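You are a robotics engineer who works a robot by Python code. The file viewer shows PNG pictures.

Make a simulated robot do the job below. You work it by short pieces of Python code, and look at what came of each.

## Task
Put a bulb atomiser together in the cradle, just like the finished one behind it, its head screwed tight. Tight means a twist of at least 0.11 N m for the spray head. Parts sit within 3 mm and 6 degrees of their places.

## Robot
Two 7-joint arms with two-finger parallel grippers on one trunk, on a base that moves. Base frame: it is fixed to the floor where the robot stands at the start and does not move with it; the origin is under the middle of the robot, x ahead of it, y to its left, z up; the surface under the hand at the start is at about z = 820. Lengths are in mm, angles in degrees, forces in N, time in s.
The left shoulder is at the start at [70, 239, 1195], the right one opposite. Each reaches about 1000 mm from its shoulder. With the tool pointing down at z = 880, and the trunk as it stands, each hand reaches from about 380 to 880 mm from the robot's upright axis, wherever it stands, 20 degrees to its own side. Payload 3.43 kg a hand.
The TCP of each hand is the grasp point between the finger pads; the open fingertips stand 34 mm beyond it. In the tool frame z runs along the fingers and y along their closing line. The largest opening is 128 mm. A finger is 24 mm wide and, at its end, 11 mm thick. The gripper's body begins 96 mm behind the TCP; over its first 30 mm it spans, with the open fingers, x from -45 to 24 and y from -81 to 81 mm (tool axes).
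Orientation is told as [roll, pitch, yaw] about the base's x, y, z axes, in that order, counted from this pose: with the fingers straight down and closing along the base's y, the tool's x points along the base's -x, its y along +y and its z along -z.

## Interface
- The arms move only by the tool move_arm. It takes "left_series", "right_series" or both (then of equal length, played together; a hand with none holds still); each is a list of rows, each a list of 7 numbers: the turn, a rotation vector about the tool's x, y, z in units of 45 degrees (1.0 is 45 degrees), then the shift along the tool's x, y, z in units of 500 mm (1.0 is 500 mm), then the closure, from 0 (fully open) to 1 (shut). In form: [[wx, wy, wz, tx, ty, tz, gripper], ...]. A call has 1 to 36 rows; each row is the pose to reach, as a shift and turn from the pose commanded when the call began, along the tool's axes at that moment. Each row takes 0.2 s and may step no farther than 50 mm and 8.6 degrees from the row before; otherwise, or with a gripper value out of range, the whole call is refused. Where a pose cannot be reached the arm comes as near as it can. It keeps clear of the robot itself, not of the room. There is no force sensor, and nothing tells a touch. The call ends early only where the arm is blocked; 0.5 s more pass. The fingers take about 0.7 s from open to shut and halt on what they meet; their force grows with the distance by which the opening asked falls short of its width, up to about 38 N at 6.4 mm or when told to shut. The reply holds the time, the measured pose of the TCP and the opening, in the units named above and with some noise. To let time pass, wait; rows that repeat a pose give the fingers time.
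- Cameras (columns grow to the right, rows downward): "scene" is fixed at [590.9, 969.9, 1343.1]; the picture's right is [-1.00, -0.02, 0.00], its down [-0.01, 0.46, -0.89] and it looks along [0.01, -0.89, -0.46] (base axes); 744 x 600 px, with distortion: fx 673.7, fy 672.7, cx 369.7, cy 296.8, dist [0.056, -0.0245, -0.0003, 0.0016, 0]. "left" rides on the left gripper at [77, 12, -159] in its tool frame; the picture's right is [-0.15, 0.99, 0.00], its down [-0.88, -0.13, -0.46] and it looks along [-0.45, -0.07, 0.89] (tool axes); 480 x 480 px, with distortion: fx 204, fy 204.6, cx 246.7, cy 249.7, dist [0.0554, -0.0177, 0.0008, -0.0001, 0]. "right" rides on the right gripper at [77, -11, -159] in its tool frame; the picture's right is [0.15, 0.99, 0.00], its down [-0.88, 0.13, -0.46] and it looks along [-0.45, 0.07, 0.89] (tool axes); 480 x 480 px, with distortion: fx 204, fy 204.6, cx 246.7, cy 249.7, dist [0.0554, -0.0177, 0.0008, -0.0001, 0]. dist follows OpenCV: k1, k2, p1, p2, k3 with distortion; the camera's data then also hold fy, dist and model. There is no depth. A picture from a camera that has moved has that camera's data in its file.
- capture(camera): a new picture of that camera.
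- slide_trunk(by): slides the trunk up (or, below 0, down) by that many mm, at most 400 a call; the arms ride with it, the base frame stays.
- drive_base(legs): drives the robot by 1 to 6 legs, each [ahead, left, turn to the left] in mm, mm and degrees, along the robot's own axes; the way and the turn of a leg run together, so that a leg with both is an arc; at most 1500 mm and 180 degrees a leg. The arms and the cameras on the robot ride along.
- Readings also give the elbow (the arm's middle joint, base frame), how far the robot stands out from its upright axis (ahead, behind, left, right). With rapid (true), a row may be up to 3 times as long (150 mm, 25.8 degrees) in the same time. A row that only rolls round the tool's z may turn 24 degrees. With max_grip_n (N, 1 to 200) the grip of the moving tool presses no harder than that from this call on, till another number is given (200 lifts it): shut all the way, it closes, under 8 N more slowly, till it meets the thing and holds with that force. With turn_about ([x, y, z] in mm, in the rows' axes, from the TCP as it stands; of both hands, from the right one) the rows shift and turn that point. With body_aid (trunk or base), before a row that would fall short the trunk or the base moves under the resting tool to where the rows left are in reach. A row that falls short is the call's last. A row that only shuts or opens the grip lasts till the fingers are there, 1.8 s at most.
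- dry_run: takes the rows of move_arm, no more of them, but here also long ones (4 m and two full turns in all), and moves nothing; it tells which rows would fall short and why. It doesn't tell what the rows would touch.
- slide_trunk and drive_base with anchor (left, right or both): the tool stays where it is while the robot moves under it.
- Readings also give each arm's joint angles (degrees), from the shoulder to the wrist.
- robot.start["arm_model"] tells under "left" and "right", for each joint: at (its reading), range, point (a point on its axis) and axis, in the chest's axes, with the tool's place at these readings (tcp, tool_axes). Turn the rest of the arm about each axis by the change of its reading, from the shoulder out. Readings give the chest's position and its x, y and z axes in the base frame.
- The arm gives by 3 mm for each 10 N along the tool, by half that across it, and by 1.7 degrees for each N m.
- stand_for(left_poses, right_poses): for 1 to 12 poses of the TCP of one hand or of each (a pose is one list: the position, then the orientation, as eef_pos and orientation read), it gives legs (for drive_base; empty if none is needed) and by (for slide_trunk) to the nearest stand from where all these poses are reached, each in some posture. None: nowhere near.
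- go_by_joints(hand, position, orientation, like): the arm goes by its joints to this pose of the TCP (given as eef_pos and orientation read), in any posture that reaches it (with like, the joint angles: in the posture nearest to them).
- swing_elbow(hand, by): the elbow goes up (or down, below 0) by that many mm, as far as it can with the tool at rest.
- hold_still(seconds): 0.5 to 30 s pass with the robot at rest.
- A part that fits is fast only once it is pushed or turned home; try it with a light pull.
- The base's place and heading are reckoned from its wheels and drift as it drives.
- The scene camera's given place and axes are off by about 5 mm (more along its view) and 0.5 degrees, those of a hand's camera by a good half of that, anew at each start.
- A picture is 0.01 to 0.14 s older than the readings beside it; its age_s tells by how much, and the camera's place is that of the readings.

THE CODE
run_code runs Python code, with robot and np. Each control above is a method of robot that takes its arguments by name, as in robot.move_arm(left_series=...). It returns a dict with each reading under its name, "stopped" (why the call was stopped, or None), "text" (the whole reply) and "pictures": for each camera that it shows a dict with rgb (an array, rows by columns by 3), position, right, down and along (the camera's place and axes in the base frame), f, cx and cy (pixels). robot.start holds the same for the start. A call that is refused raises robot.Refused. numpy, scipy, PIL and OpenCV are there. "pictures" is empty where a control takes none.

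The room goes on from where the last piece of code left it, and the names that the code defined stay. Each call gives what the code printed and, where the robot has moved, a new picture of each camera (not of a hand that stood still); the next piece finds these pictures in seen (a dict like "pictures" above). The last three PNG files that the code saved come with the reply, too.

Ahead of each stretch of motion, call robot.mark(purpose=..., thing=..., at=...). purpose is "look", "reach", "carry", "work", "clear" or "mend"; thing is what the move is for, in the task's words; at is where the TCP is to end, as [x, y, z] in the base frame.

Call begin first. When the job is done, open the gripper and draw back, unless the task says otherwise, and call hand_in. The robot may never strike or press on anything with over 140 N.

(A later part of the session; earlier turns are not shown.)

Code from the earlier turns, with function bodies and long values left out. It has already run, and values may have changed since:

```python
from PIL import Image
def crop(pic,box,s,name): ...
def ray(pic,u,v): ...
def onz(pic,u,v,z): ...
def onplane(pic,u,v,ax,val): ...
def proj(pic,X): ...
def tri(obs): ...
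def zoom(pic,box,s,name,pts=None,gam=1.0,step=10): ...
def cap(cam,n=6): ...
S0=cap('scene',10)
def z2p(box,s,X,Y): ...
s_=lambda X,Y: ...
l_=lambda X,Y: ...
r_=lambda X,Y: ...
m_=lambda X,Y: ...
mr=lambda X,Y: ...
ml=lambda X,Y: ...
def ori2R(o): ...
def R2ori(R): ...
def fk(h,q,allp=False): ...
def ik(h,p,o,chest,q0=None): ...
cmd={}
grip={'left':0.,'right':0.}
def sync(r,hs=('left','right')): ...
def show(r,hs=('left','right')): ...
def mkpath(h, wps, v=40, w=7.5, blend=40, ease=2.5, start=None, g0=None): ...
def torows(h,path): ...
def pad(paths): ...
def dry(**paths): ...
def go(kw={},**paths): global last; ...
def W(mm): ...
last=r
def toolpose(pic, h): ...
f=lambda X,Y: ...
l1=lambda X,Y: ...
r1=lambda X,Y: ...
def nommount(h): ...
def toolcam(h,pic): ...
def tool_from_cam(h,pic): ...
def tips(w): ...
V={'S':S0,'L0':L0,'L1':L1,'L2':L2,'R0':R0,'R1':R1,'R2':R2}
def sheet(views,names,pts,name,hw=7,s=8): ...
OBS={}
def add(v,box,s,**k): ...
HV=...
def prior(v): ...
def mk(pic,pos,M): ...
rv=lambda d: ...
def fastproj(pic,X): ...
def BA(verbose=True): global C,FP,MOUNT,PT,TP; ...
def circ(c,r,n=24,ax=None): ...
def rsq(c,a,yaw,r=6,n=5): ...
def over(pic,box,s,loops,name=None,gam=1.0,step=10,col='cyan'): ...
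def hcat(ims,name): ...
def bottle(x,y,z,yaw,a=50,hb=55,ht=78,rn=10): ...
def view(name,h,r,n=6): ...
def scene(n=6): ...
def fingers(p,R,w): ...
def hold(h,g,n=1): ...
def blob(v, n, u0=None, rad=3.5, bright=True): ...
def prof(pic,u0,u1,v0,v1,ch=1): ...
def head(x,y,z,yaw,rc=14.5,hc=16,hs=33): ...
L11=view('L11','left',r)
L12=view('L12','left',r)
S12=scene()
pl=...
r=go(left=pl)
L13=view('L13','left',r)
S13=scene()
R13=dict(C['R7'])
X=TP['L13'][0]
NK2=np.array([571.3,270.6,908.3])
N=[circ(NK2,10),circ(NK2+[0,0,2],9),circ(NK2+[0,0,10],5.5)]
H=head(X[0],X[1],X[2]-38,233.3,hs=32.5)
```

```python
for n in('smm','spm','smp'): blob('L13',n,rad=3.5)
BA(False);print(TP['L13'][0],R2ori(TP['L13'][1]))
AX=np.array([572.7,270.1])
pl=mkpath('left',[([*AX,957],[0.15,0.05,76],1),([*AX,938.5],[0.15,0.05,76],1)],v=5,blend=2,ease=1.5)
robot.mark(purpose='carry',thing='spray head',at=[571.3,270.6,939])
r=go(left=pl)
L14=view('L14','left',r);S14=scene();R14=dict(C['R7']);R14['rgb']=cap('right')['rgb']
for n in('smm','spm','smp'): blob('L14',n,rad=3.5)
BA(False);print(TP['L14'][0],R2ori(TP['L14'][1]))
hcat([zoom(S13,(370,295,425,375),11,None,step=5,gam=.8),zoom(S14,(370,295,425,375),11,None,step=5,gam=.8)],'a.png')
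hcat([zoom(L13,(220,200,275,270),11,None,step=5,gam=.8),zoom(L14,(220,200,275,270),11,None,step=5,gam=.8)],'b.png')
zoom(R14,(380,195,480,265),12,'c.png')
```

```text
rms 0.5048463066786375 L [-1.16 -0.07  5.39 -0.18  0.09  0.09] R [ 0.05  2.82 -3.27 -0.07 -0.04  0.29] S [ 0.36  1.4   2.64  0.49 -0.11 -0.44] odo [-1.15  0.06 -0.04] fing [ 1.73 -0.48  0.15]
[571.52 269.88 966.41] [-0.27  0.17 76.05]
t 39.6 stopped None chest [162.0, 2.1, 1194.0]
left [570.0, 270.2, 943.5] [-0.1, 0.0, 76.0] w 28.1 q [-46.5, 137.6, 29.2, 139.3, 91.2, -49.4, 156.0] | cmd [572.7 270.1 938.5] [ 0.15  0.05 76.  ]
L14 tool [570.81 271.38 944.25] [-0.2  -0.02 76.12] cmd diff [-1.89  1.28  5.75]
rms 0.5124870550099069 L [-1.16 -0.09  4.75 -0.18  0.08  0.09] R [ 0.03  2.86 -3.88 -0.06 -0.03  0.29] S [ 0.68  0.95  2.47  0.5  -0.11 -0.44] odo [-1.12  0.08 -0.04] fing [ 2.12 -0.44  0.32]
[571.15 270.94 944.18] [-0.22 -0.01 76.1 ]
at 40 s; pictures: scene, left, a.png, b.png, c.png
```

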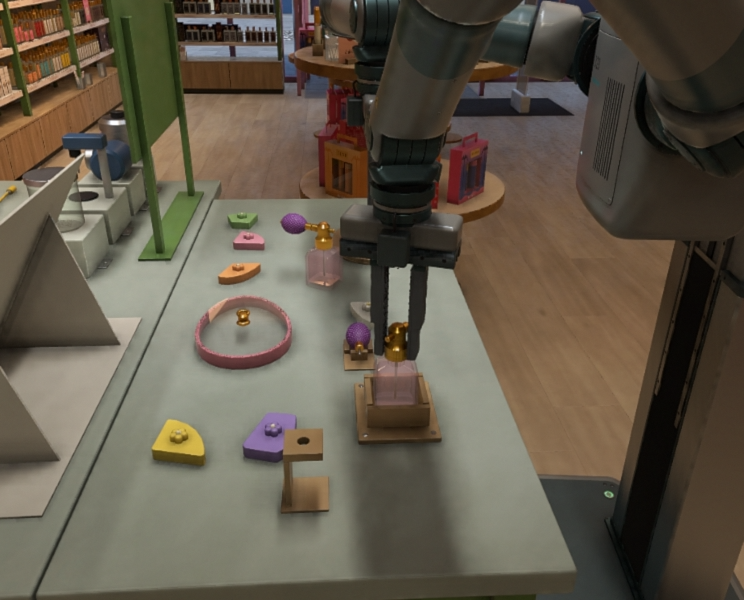

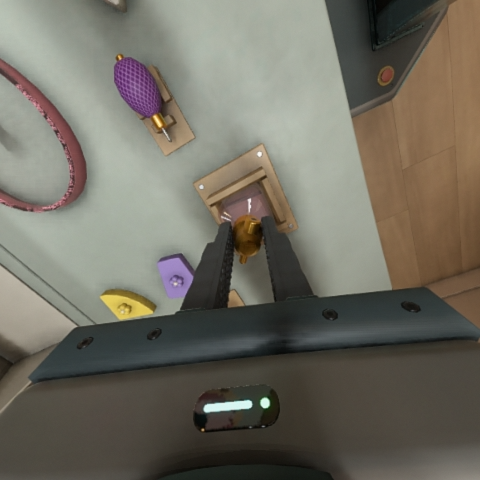

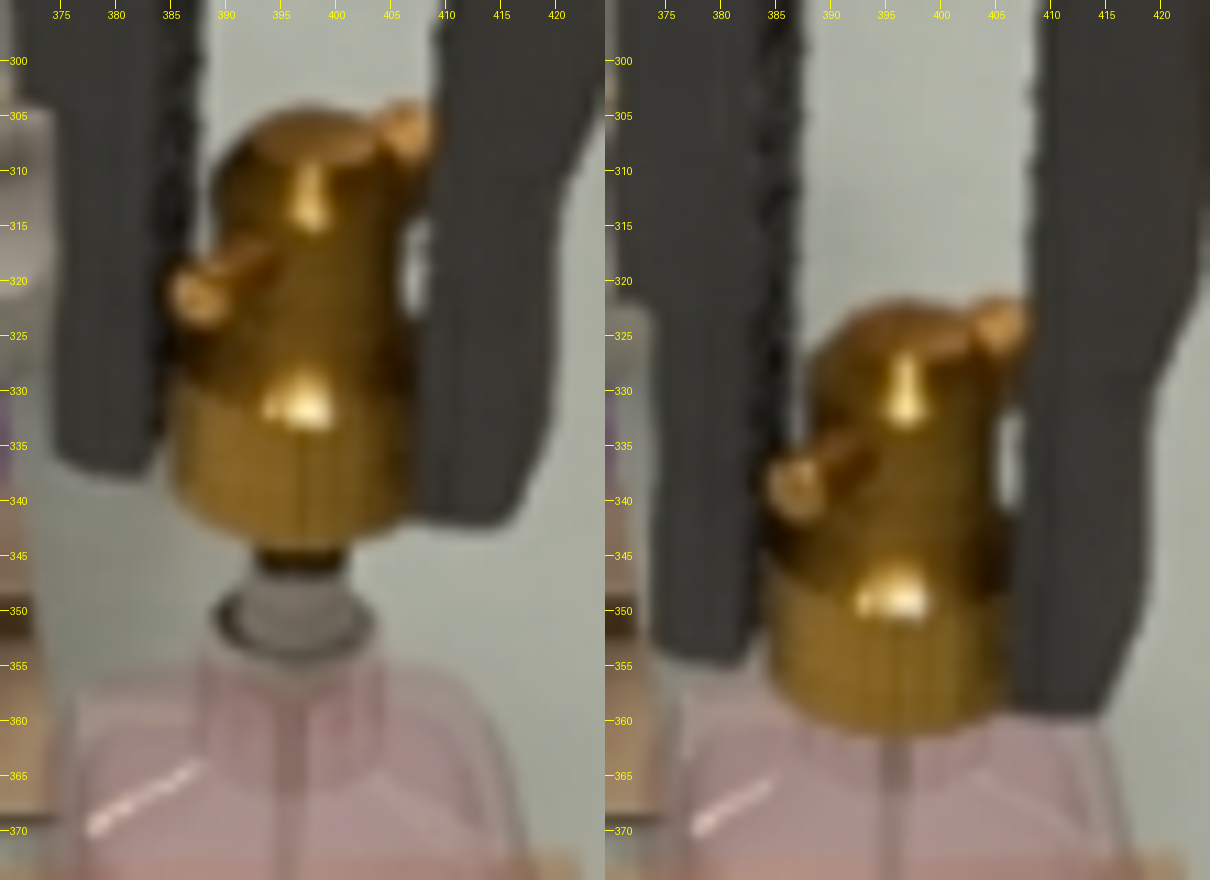

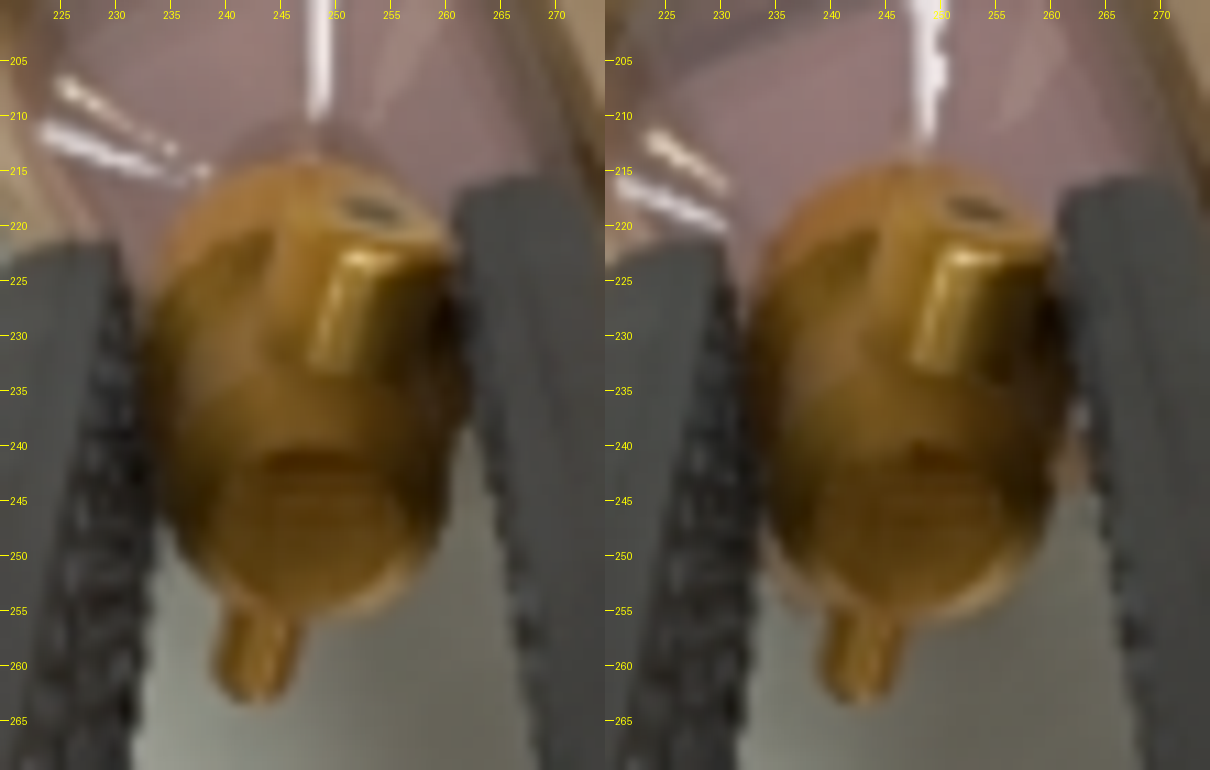

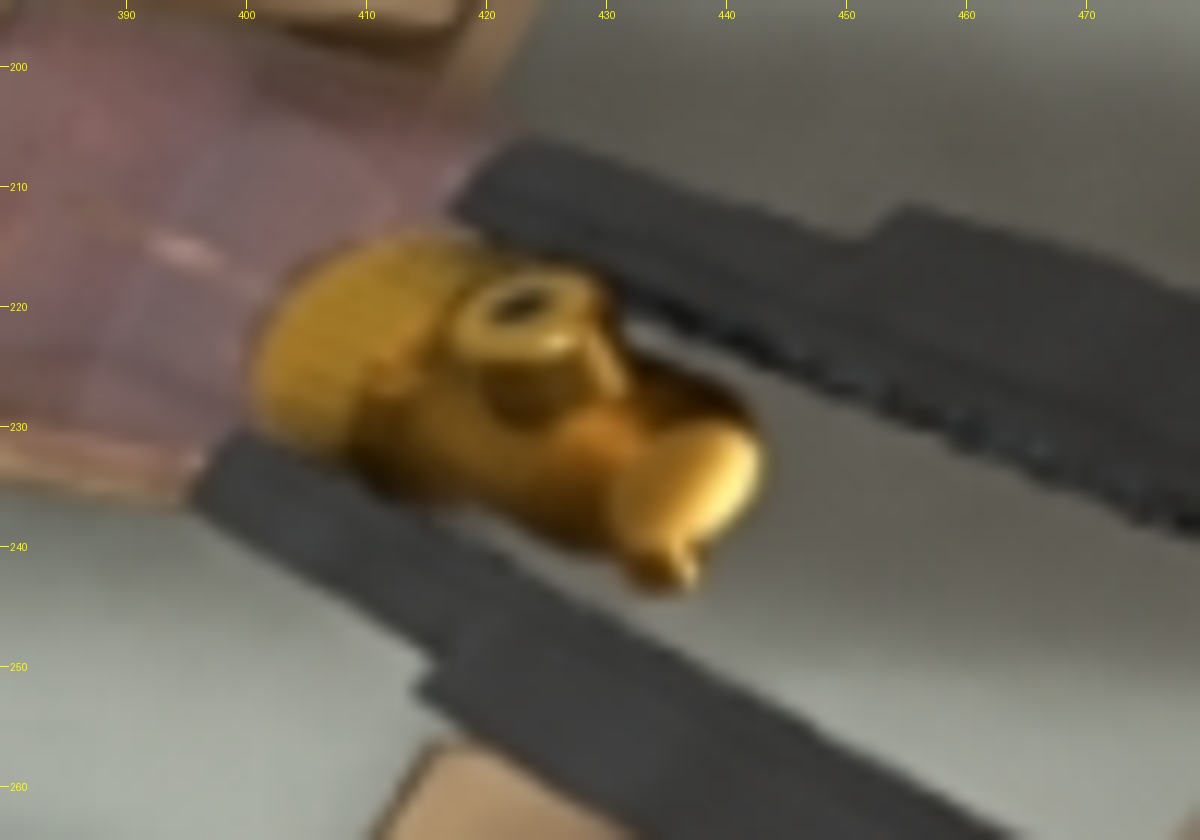

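```python
Sc=C['S']
def sc(p): q=dict(C['S']);q['rgb']=p['rgb'];return q
def head(x,y,z,yaw,rc=14.3,hc=16,hs=32.5,ht=42.5):
    d=np.array([np.cos(np.radians(yaw)),np.sin(np.radians(yaw)),0]);c=np.array([x,y,z])
    return [circ(c,rc),circ(c+[0,0,hc],rc),circ(c+[0,0,37],10.3),circ(c+[0,0,ht],7),circ(c+[0,0,hs]+21*d,6.3,ax=d),circ(c+[0,0,hs]+21*d,2.2,ax=d),circ(c+[0,0,hs]-20.5*d,3.3,ax=d)]
H=head(571.2,270.6,904.0,233.3);R14=dict(C['R7'],rgb=R14['rgb'])
hcat([over(sc(S14),(375,312,420,370),12,H,step=5,gam=.8),over(R14,(395,205,450,252),14,H,step=5)],'a.png')
Mx,My,Mz=690.7,-104.7,889
H=head(Mx,My,Mz,-24)
hcat([over(Sc,(303,215,343,255),14,H,step=5),over(C['R1'],(240,200,270,240),14,H,step=5),over(C['L1'],(8,238,48,272),12,H,step=5)],'b.png')
print(prof(S14,394,398,356,366,0),'\n',prof(S14,395,399,317,326,2),'\n',prof(S0,322,325,244,254,2),'\n',prof(S0,322,325,217,226,0))
```

```text
356:110 357:110 358:105 359:106 360:105 361:105 362:114 363:114 364:112 365:115 
 317:141 318:140 319:142 320:141 321:128 322:69 323:24 324:15 325:14 
 244:31 245:31 246:33 247:36 248:43 249:58 250:84 251:107 252:116 253:120 
 217:150 218:150 219:152 220:157 221:165 222:182 223:182 224:178 225:221
at 40 s; pictures: a.png, b.png
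```

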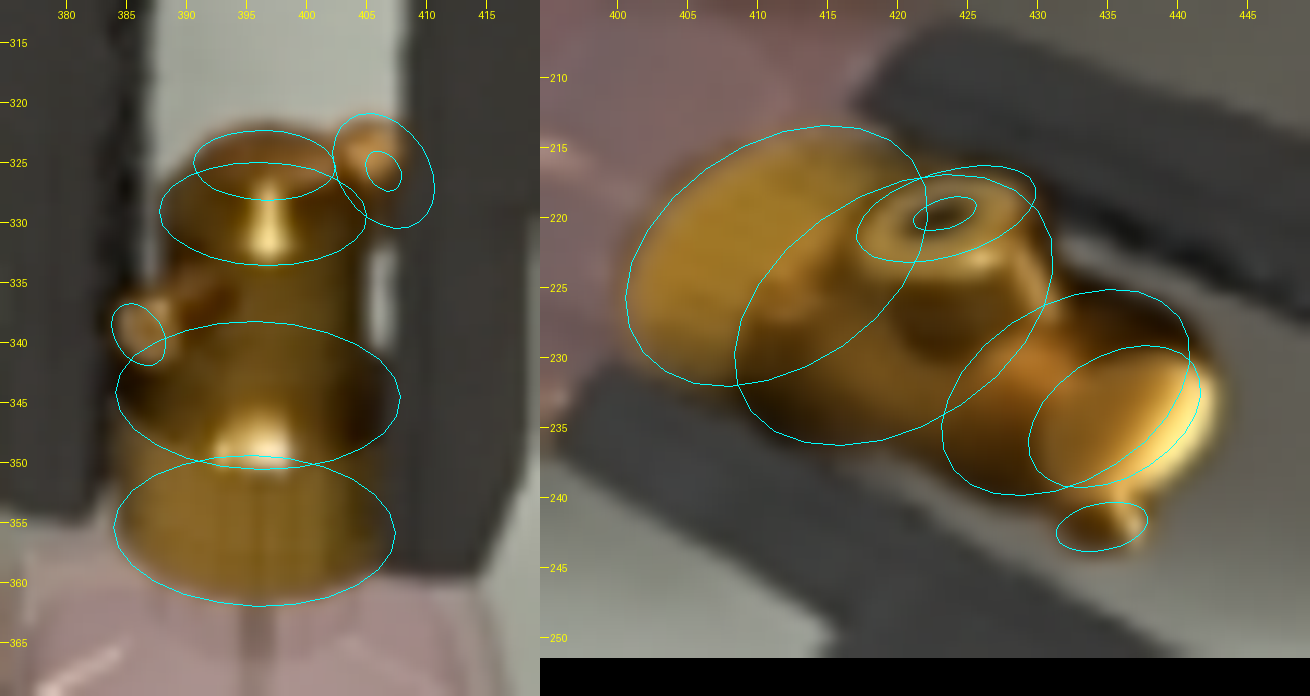

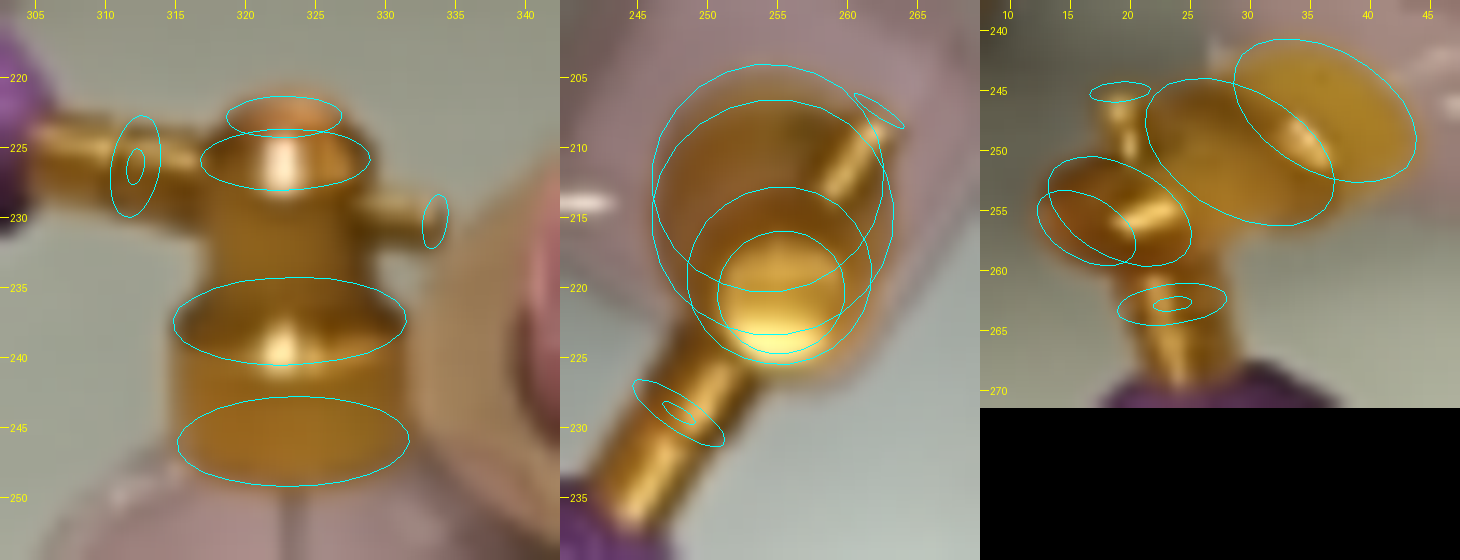

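```python
def twist(h,deg,dz,step=16,g=None,ease=1.5):
    p0,R0_=cmd[h];T=abs(deg)/step;e=min(ease,T);N=int(np.ceil(T+e))
    tt=np.linspace(0,N,N*20+1);vel=np.minimum(1,np.minimum(tt,N-tt)/e);c=np.r_[0,np.cumsum((vel[1:]+vel[:-1])/2)];c/=c[-1]
    return [(p0+[0,0,dz*s],R0_@rv([0,0,deg*s]),grip[h] if g is None else g) for s in c[20::20]]
def look(name):
    r=last;Lx=view(name,'left',r);Sx=scene();Rx=dict(C['R7'],rgb=cap('right')['rgb'])
    a=zoom(Lx,(220,200,275,270),8,None,step=5,gam=.8);b=zoom(Sx,(368,312,428,382),8,None,step=5,gam=.8);c=zoom(Rx,(390,195,455,265),8,None,step=5)
    hcat([a,b,c],'a.png');del V[name],HV[name]
    return Lx,Sx,Rx
robot.mark(purpose='work',thing='spray head',at=[571.3,270.6,940])
r=go(left=twist('left',180,-0.5))
L15,S15,R15=look('L15')
print(prof(S15,394,398,356,368,0),'\n',prof(S15,395,399,317,330,2))
```

```text
t 42.6 stopped None chest [161.8, 1.4, 1193.5]
left [571.4, 269.8, 941.6] [-0.1, 0.0, -103.8] w 28.1 q [-47.1, 137.3, 29.9, 139.1, 91.4, -50.0, -24.0] | cmd [572.7 270.1 938. ] [  -0.15   -0.05 -104.  ]
L15 tool [571.49 271.44 940.51] [  -0.02    0.19 -103.83] cmd diff [-1.21  1.34  2.51]
356:103 357:104 358:104 359:103 360:102 361:100 362:102 363:110 364:117 365:116 366:120 367:130 
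 317:138 318:136 319:138 320:138 321:140 322:135 323:73 324:24 325:16 326:15 327:15 328:20 329:28
at 43 s; pictures: scene, left, a.png
```

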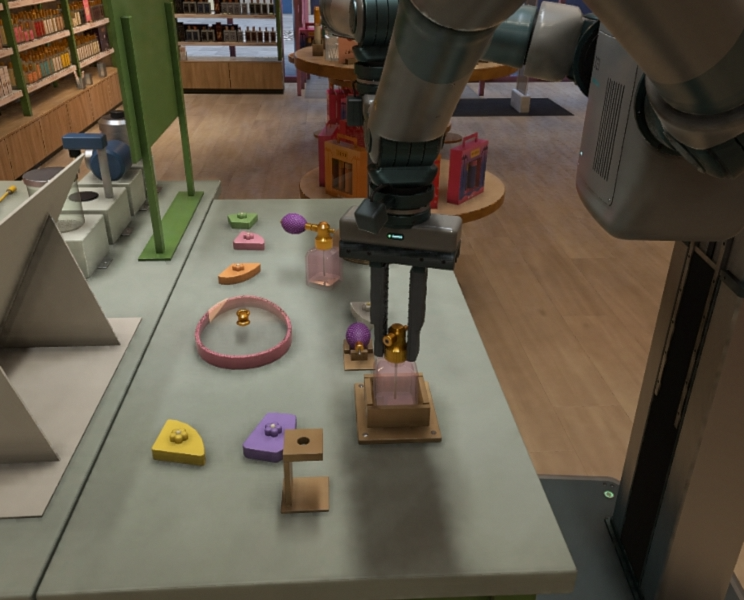

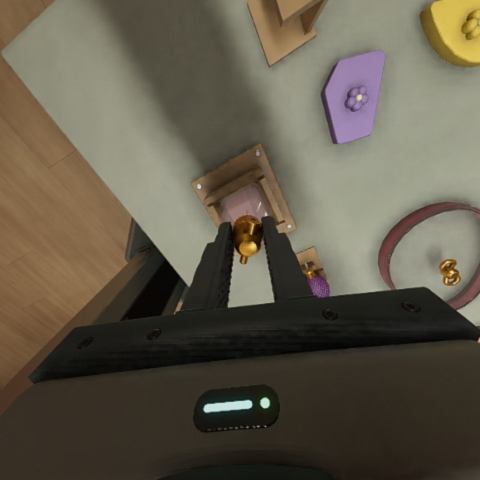

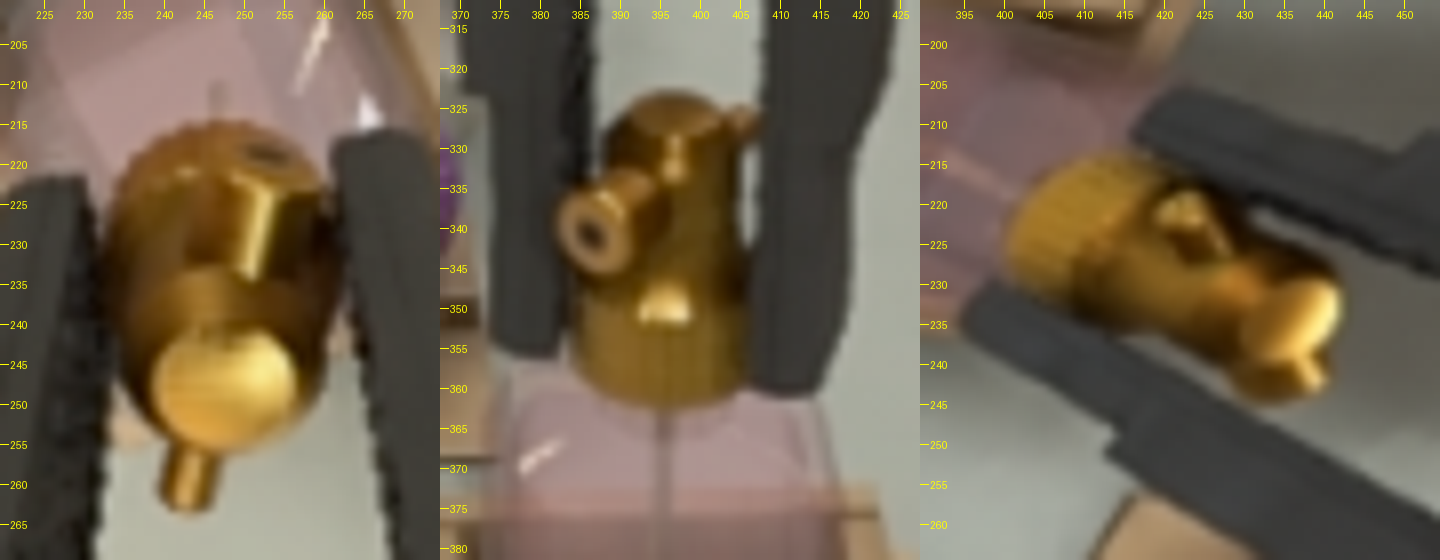

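```python
def edge(pic,u0,u1,v0,v1,ch,lev):
    a=pic['rgb'][v0:v1,u0:u1,ch].astype(float).mean(1)
    for i in range(len(a)-1):
        if (a[i]-lev)*(a[i+1]-lev)<=0 and a[i]!=a[i+1]: return v0+i+(lev-a[i])/(a[i+1]-a[i])
r=go(left=twist('left',140,-1.0,step=20))
L16,S16,R16=look('L16')
for s_i in (S14,S15,S16): print(prof(s_i,394,398,358,370,2))
```

```text
t 44.9 stopped None chest [162.2, 2.2, 1193.7]
left [570.7, 271.9, 940.6] [0.1, 0.2, 116.1] w 28.1 q [-47.5, 136.8, 30.1, 139.2, 90.9, -50.3, -164.0] | cmd [572.7 270.1 937. ] [  0.15  -0.06 116.  ]
L16 tool [572.1  271.73 939.8 ] [  0.11   0.24 116.09] cmd diff [-0.6   1.63  2.8 ]
358:18 359:20 360:25 361:39 362:66 363:77 364:80 365:82 366:88 367:100 368:106 369:106
358:19 359:18 360:19 361:22 362:34 363:58 364:77 365:82 366:87 367:98 368:106 369:108
358:17 359:18 360:15 361:16 362:22 363:38 364:68 365:81 366:87 367:98 368:106 369:106
at 45 s; pictures: scene, left, a.png
```

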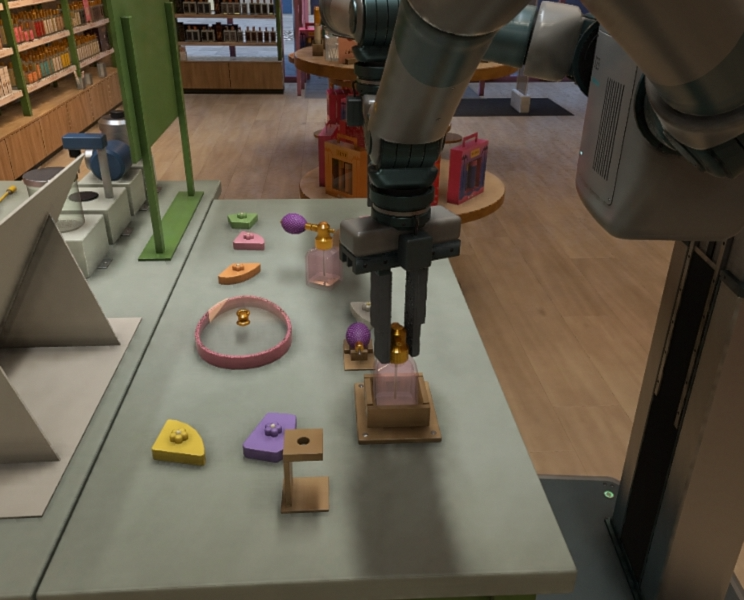

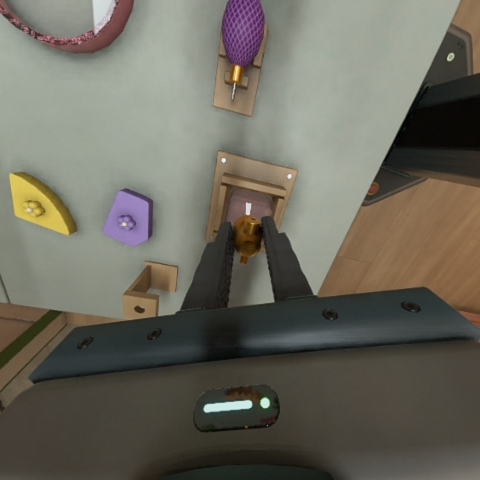

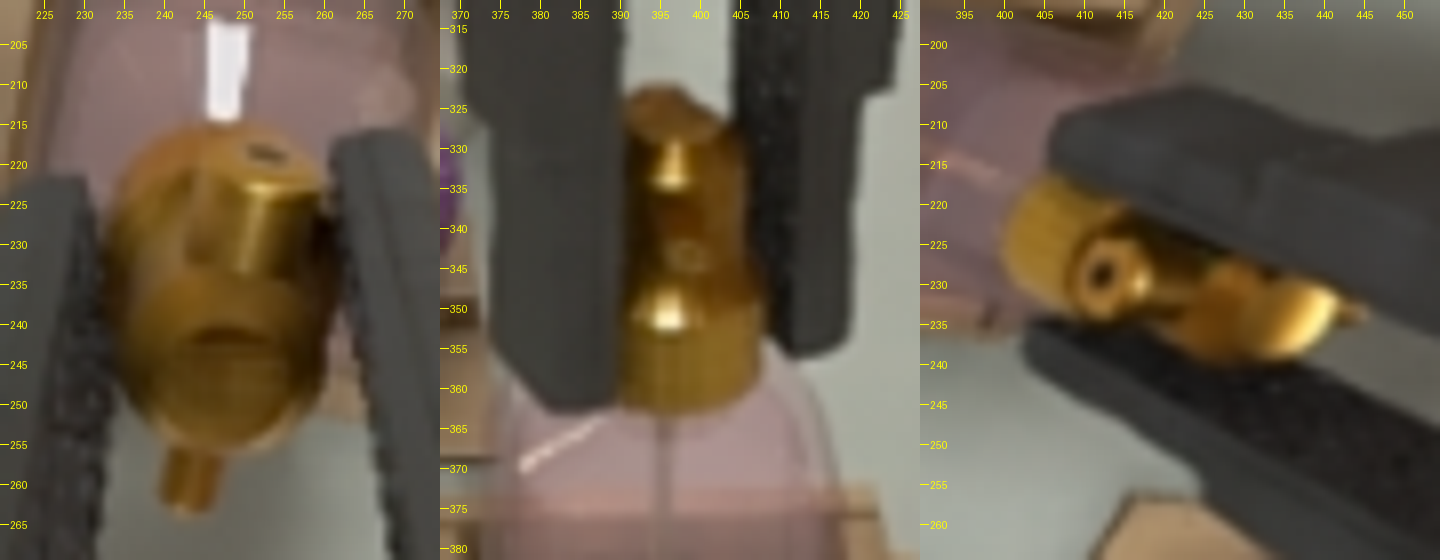

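```python
robot.mark(purpose='work',thing='spray head',at=[571.3,270.6,939.5])
grip_open=W(54)
tw=twist('left',-328,2.4,step=23.5,g=grip_open,ease=1.5)
pl=hold('left',grip_open)+tw
r=go(left=pl)
L17,S17,R17=look('L17')
print(prof(S17,394,398,358,370,2))
```

```text
t 49.1 stopped None chest [162.9, 0.7, 1193.7]
left [572.1, 269.9, 940.0] [-0.1, -0.2, 84.1] w 54.4 q [-46.5, 138.3, 28.6, 139.2, 91.0, -48.7, 164.2] | cmd [572.7 270.1 939.4] [ 0.16  0.03 84.  ]
L17 tool [573.59 270.96 938.96] [-0.09  0.01 84.09] cmd diff [ 0.89  0.86 -0.44]
358:21 359:20 360:18 361:19 362:25 363:40 364:65 365:78 366:84 367:96 368:104 369:105
at 49 s; pictures: scene, left, a.png
```

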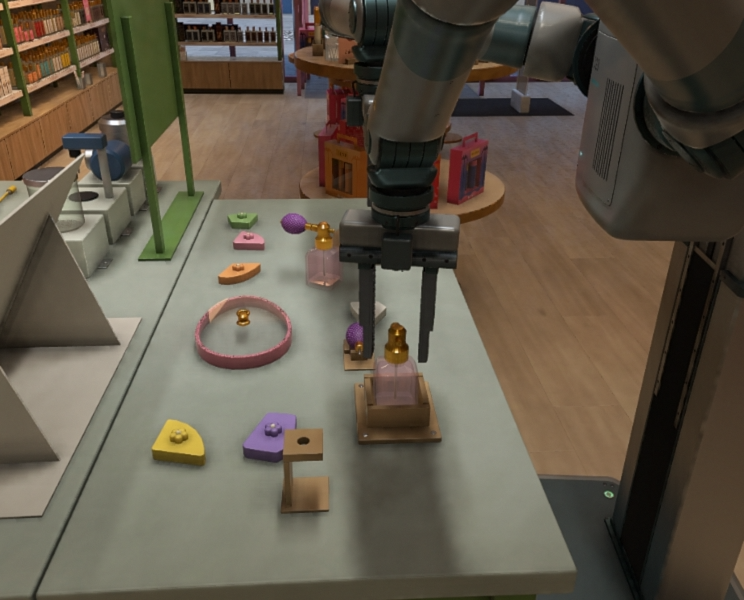

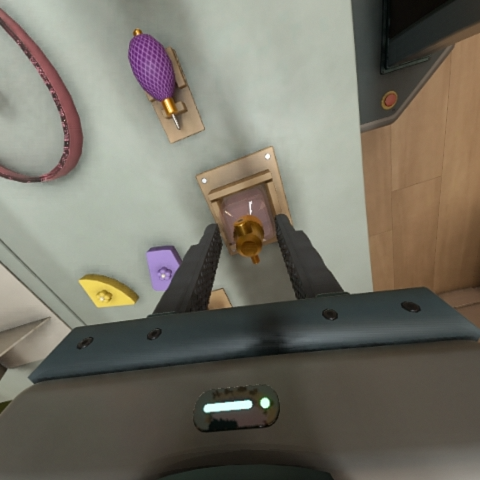

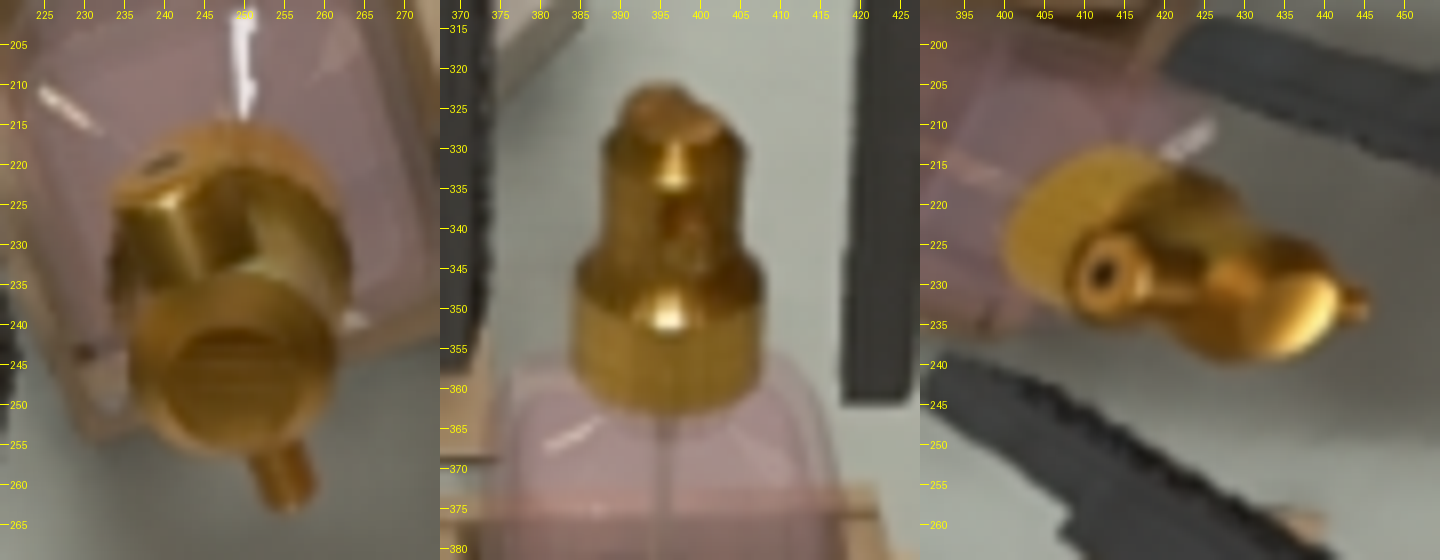

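```python
pl=[(cmd['left'][0]+[-0.5,0,0],cmd['left'][1],1.0)]
r=go(left=pl)
print(r['left_width'])
r=go(left=twist('left',328,-3.9,step=20))
L18,S18,R18=look('L18')
print(prof(S18,394,398,358,372,2))
```

```text
t 50.2 stopped None chest [162.8, 0.8, 1193.7]
left [571.7, 269.9, 940.1] [0.1, 0.0, 84.1] w 28.1 q [-46.5, 138.2, 28.6, 139.2, 91.2, -48.7, 164.1] | cmd [572.2 270.1 939.4] [ 0.16  0.03 84.  ]
28.1
t 54.3 stopped None chest [162.3, 0.6, 1195.1]
left [570.0, 270.7, 936.8] [0.0, 0.0, 115.7] w 27.7 q [-47.9, 137.0, 30.0, 139.2, 90.2, -50.1, -163.8] | cmd [572.2 270.1 935.5] [  0.15  -0.06 116.  ]
L18 tool [572.08 271.04 936.75] [  0.05   0.12 115.72] cmd diff [-0.12  0.94  1.25]
358:14 359:12 360:15 361:16 362:13 363:15 364:19 365:34 366:68 367:90 368:101 369:103 370:104 371:106
at 54 s; pictures: scene, left, a.png
```

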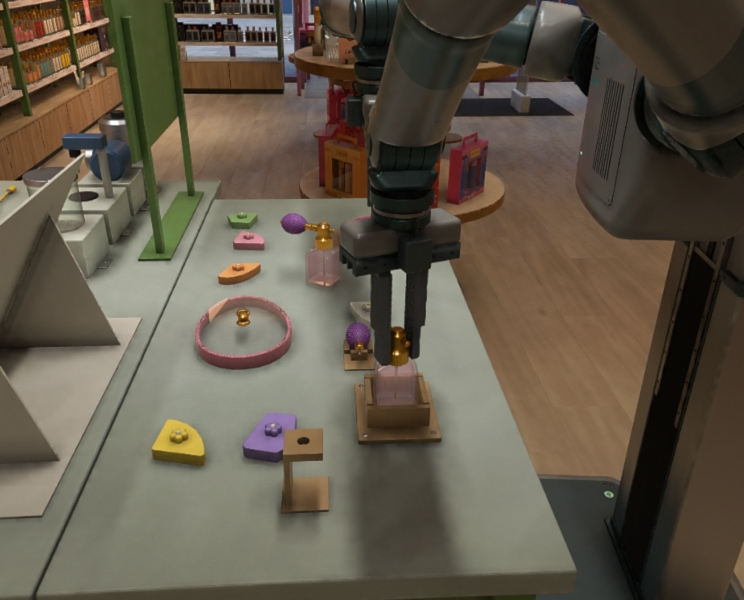

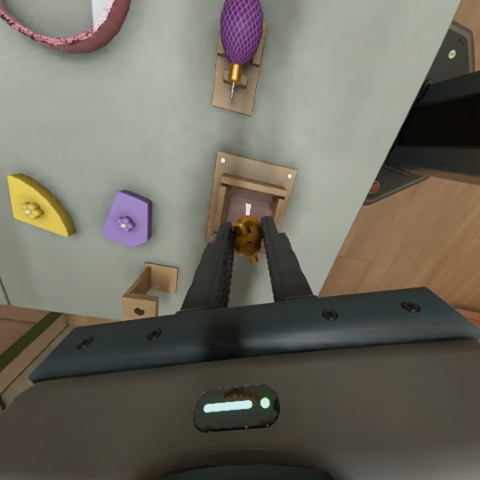

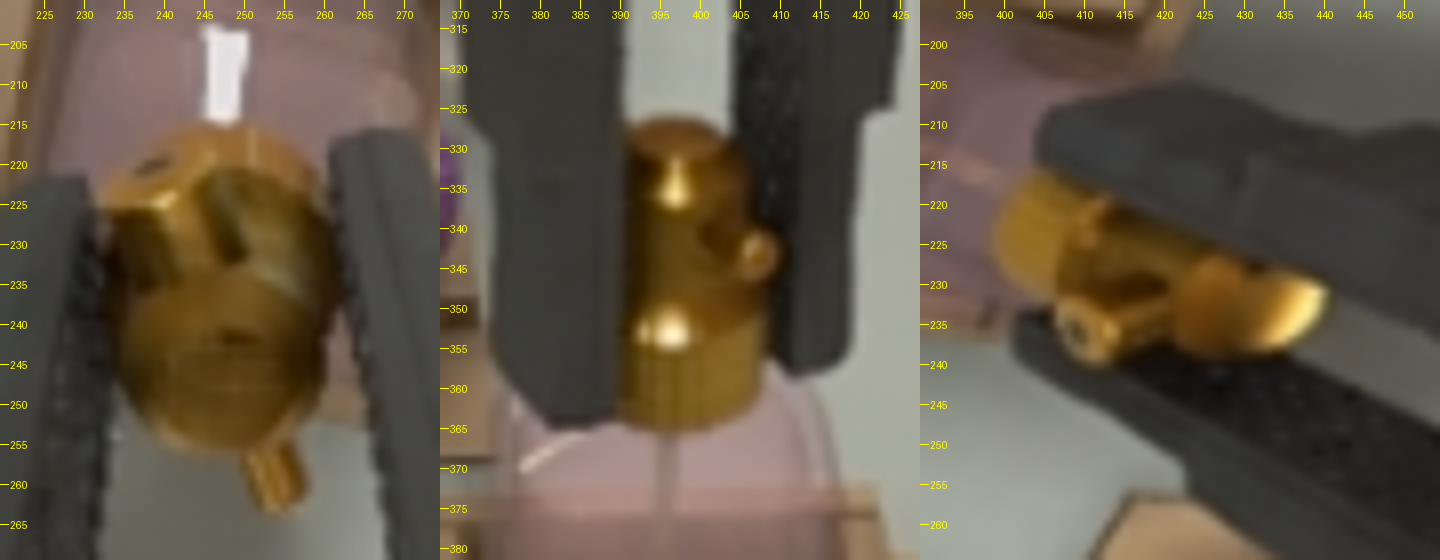

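```python
pl=hold('left',grip_open)+twist('left',-214,1.0,step=23.5,g=grip_open,ease=1.5)
r=go(left=pl)
L19,S19,R19=look('L19');a19=Image.open('a.png').copy();a19.save('b.png')
r=go(left=hold('left',1.0))
r=go(left=twist('left',104,-1.8,step=18))
L20,S20,R20=look('L20')
print(prof(S19,394,398,360,372,2));print(prof(S20,394,398,360,372,2))
```

```text
t 57.5 stopped None chest [162.4, 1.8, 1196.1]
left [570.8, 268.7, 937.4] [0.1, -0.2, -30.0] w 53.9 q [-48.0, 137.3, 29.6, 139.4, 89.3, -49.5, 51.3] | cmd [572.2 270.1 936.5] [ -0.09   0.13 -30.  ]
L19 tool [571.5  271.2  936.24] [  0.12  -0.12 -30.01] cmd diff [-0.7   1.1  -0.26]
t 58.9 stopped None chest [162.4, 1.8, 1196.1]
left [571.2, 268.5, 937.6] [0.1, 0.0, -30.1] w 28.3 q [-48.1, 137.5, 29.7, 139.3, 89.7, -49.6, 51.1] | cmd [572.2 270.1 936.5] [ -0.09   0.13 -30.  ]
t 60.9 stopped None chest [161.2, 1.1, 1192.0]
left [569.5, 269.6, 936.1] [0.0, -0.1, -134.1] w 28.3 q [-47.6, 137.5, 29.4, 139.2, 90.4, -49.4, -53.8] | cmd [572.2 270.1 934.7] [  -0.1    -0.12 -134.  ]
L20 tool [571.04 270.84 936.  ] [  -0.03    0.04 -134.1 ] cmd diff [-1.16  0.74  1.3 ]
360:15 361:18 362:14 363:16 364:19 365:30 366:64 367:88 368:99 369:100 370:102 371:104
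360:16 361:16 362:16 363:16 364:20 365:26 366:46 367:83 368:99 369:102 370:103 371:104
at 61 s; pictures: scene, left, b.png, a.png
```

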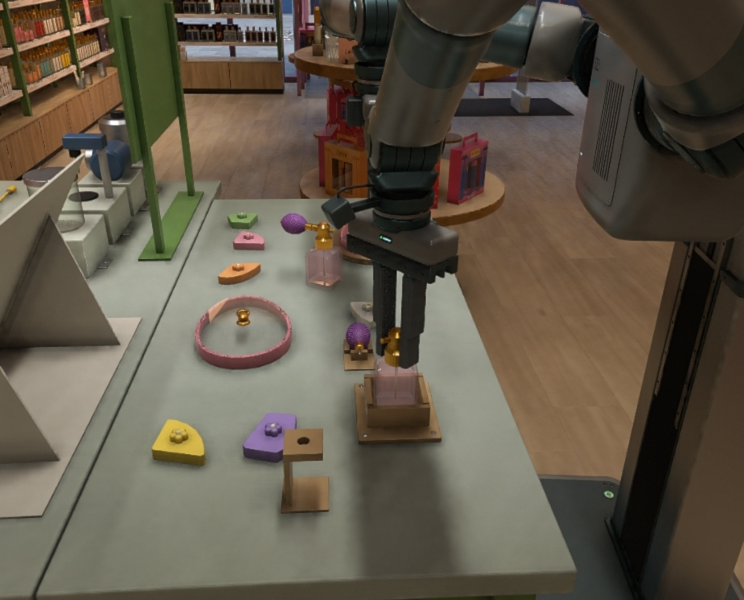

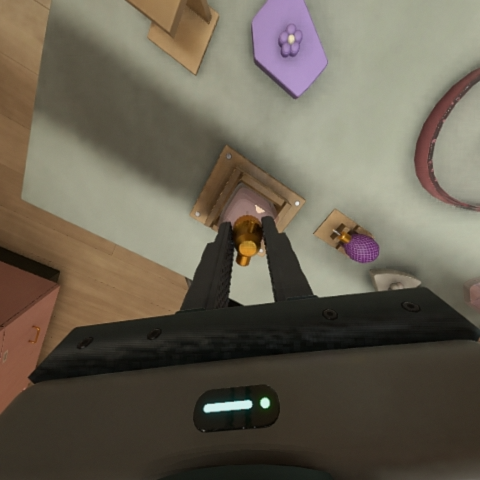

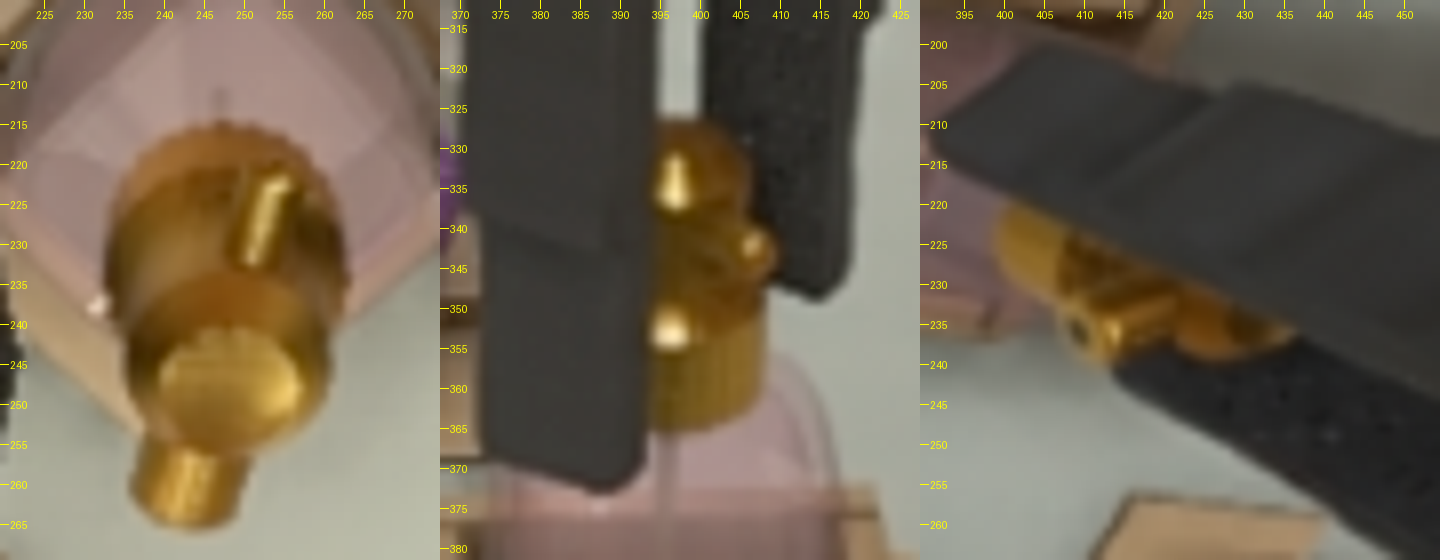

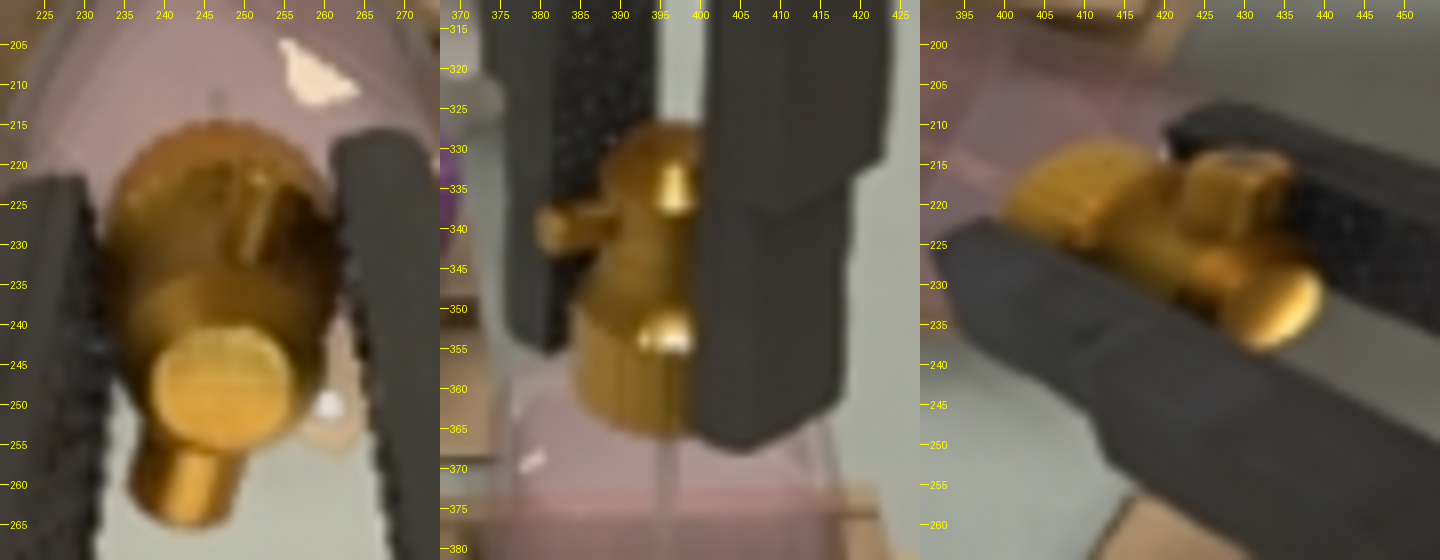

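```python
def armu(pic):
    a=pic['rgb'][258:263,228:268].astype(float)
    w=((a[...,0]-a[...,2])/(a[...,0]+a[...,2]+20)>0.42)
    return float((w*np.arange(228,268)).sum()/max(w.sum(),1)),int(w.sum())
print(armu(L19),armu(L20),armu(L16),armu(L18))
base=armu(L20)[0]
for k in range(2):
    r=go(left=twist('left',55,-0.5,step=18,ease=1))
    L21,S21,R21=look('L21');print('arm',armu(L21),prof(S21,394,398,362,372,2))
    if k==0: Image.open('a.png').save('b.png')
    if abs(armu(L21)[0]-base)>1.0: break
```

```text
(243.0, 61) (242.61016949152543, 59) (243.41379310344828, 29) (254.03333333333333, 30)
t 62.4 stopped None chest [161.7, 1.2, 1194.4]
left [569.5, 269.9, 935.6] [0.0, 0.1, 170.7] w 28.3 q [-48.0, 137.4, 29.6, 139.2, 89.9, -49.6, -108.6] | cmd [572.2 270.1 934.2] [  0.04  -0.15 171.  ]
L21 tool [570.71 271.69 934.95] [  0.06   0.01 170.78] cmd diff [-1.49  1.59  0.75]
arm (242.90740740740742, 54) 362:37 363:37 364:37 365:37 366:36 367:36 368:32 369:55 370:104 371:105
t 63.9 stopped None chest [161.7, 1.5, 1194.4]
left [571.1, 271.7, 934.4] [0.0, -0.1, 115.8] w 28.3 q [-47.9, 137.7, 29.2, 139.1, 89.9, -49.2, -163.5] | cmd [572.2 270.1 933.7] [  0.15  -0.06 116.  ]
L21 tool [571.74 271.91 934.5 ] [  0.13   0.1  115.82] cmd diff [-0.46  1.81  0.8 ]
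arm (242.8095238095238, 63) 362:15 363:14 364:14 365:19 366:33 367:68 368:95 369:101 370:102 371:104
at 64 s; pictures: scene, left, b.png, a.png
```

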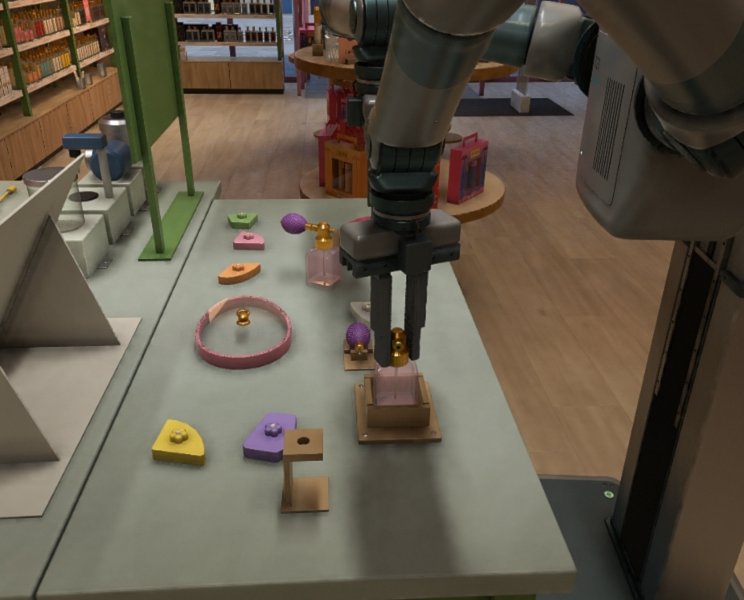

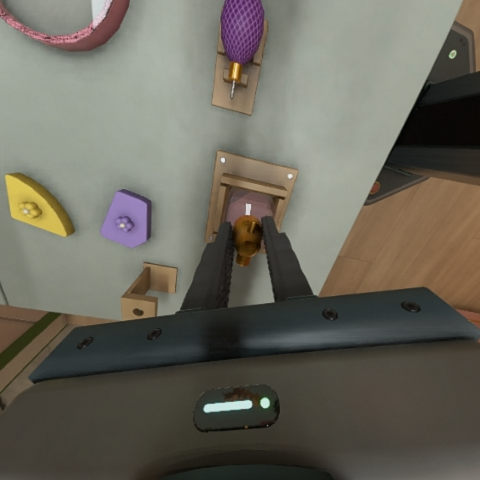

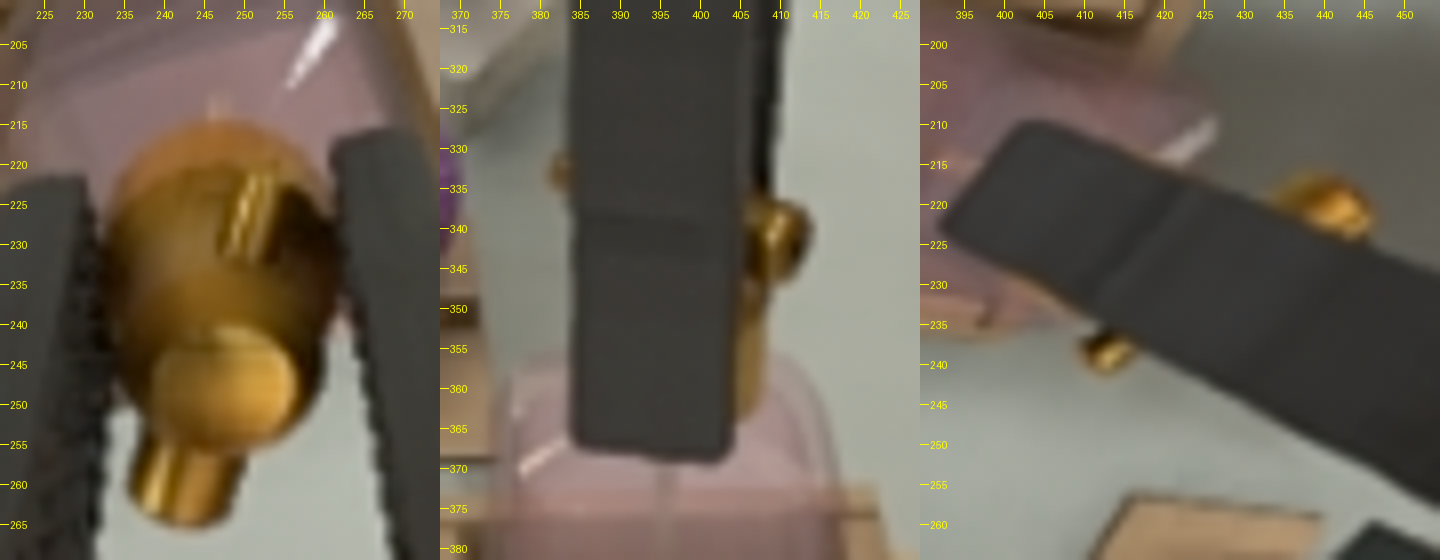

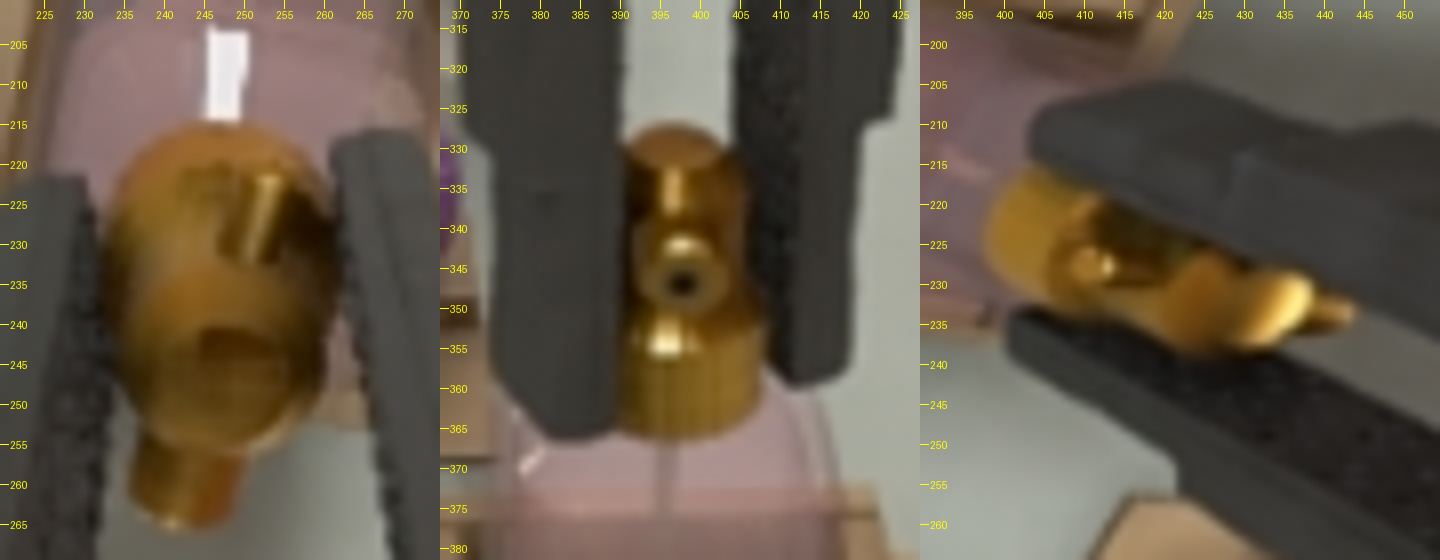

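```python
r=go(left=hold('left',grip_open)+twist('left',-180,0.6,step=23.5,g=grip_open,ease=1.5))
r=go(left=hold('left',1.0))
L22,S22,R22=look('L22');Image.open('a.png').save('b.png')
base=armu(L22)[0];print('base',armu(L22))
for k in range(3):
    r=go(left=twist('left',55,-0.9 if k==0 else -0.5,step=18,ease=1))
    L23,S23,R23=look('L23');print('arm',armu(L23),prof(S23,394,398,362,372,2))
    if abs(armu(L23)[0]-base)>1.0: break
```

```text
t 66.9 stopped None chest [163.2, 2.2, 1192.9]
left [570.7, 270.2, 934.3] [0.0, 0.1, -64.1] w 54.4 q [-48.2, 137.2, 30.1, 139.3, 89.8, -50.1, 16.9] | cmd [572.2 270.1 934.3] [ -0.15   0.06 -64.  ]
t 68.0 stopped None chest [163.1, 2.1, 1192.9]
left [570.9, 270.3, 934.4] [0.1, -0.3, -64.0] w 28.0 q [-48.1, 137.0, 30.0, 139.4, 89.6, -49.9, 16.9] | cmd [572.2 270.1 934.3] [ -0.15   0.06 -64.  ]
L22 tool [570.64 270.88 934.55] [  0.09  -0.1  -64.01] cmd diff [-1.56  0.78  0.25]
base (242.6153846153846, 26)
t 69.8 stopped None chest [162.3, 1.1, 1194.3]
left [570.2, 270.7, 933.9] [-0.1, -0.1, -118.9] w 27.9 q [-48.4, 137.0, 29.9, 139.1, 89.9, -49.8, -38.3] | cmd [572.2 270.1 933.4] [  -0.13   -0.09 -119.  ]
L23 tool [570.28 271.05 933.27] [  -0.15   -0.12 -118.99] cmd diff [-1.92  0.95 -0.13]
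arm (246.61290322580646, 31) 362:21 363:19 364:18 365:20 366:30 367:56 368:91 369:102 370:104 371:103
at 70 s; pictures: scene, left, b.png, a.png
```

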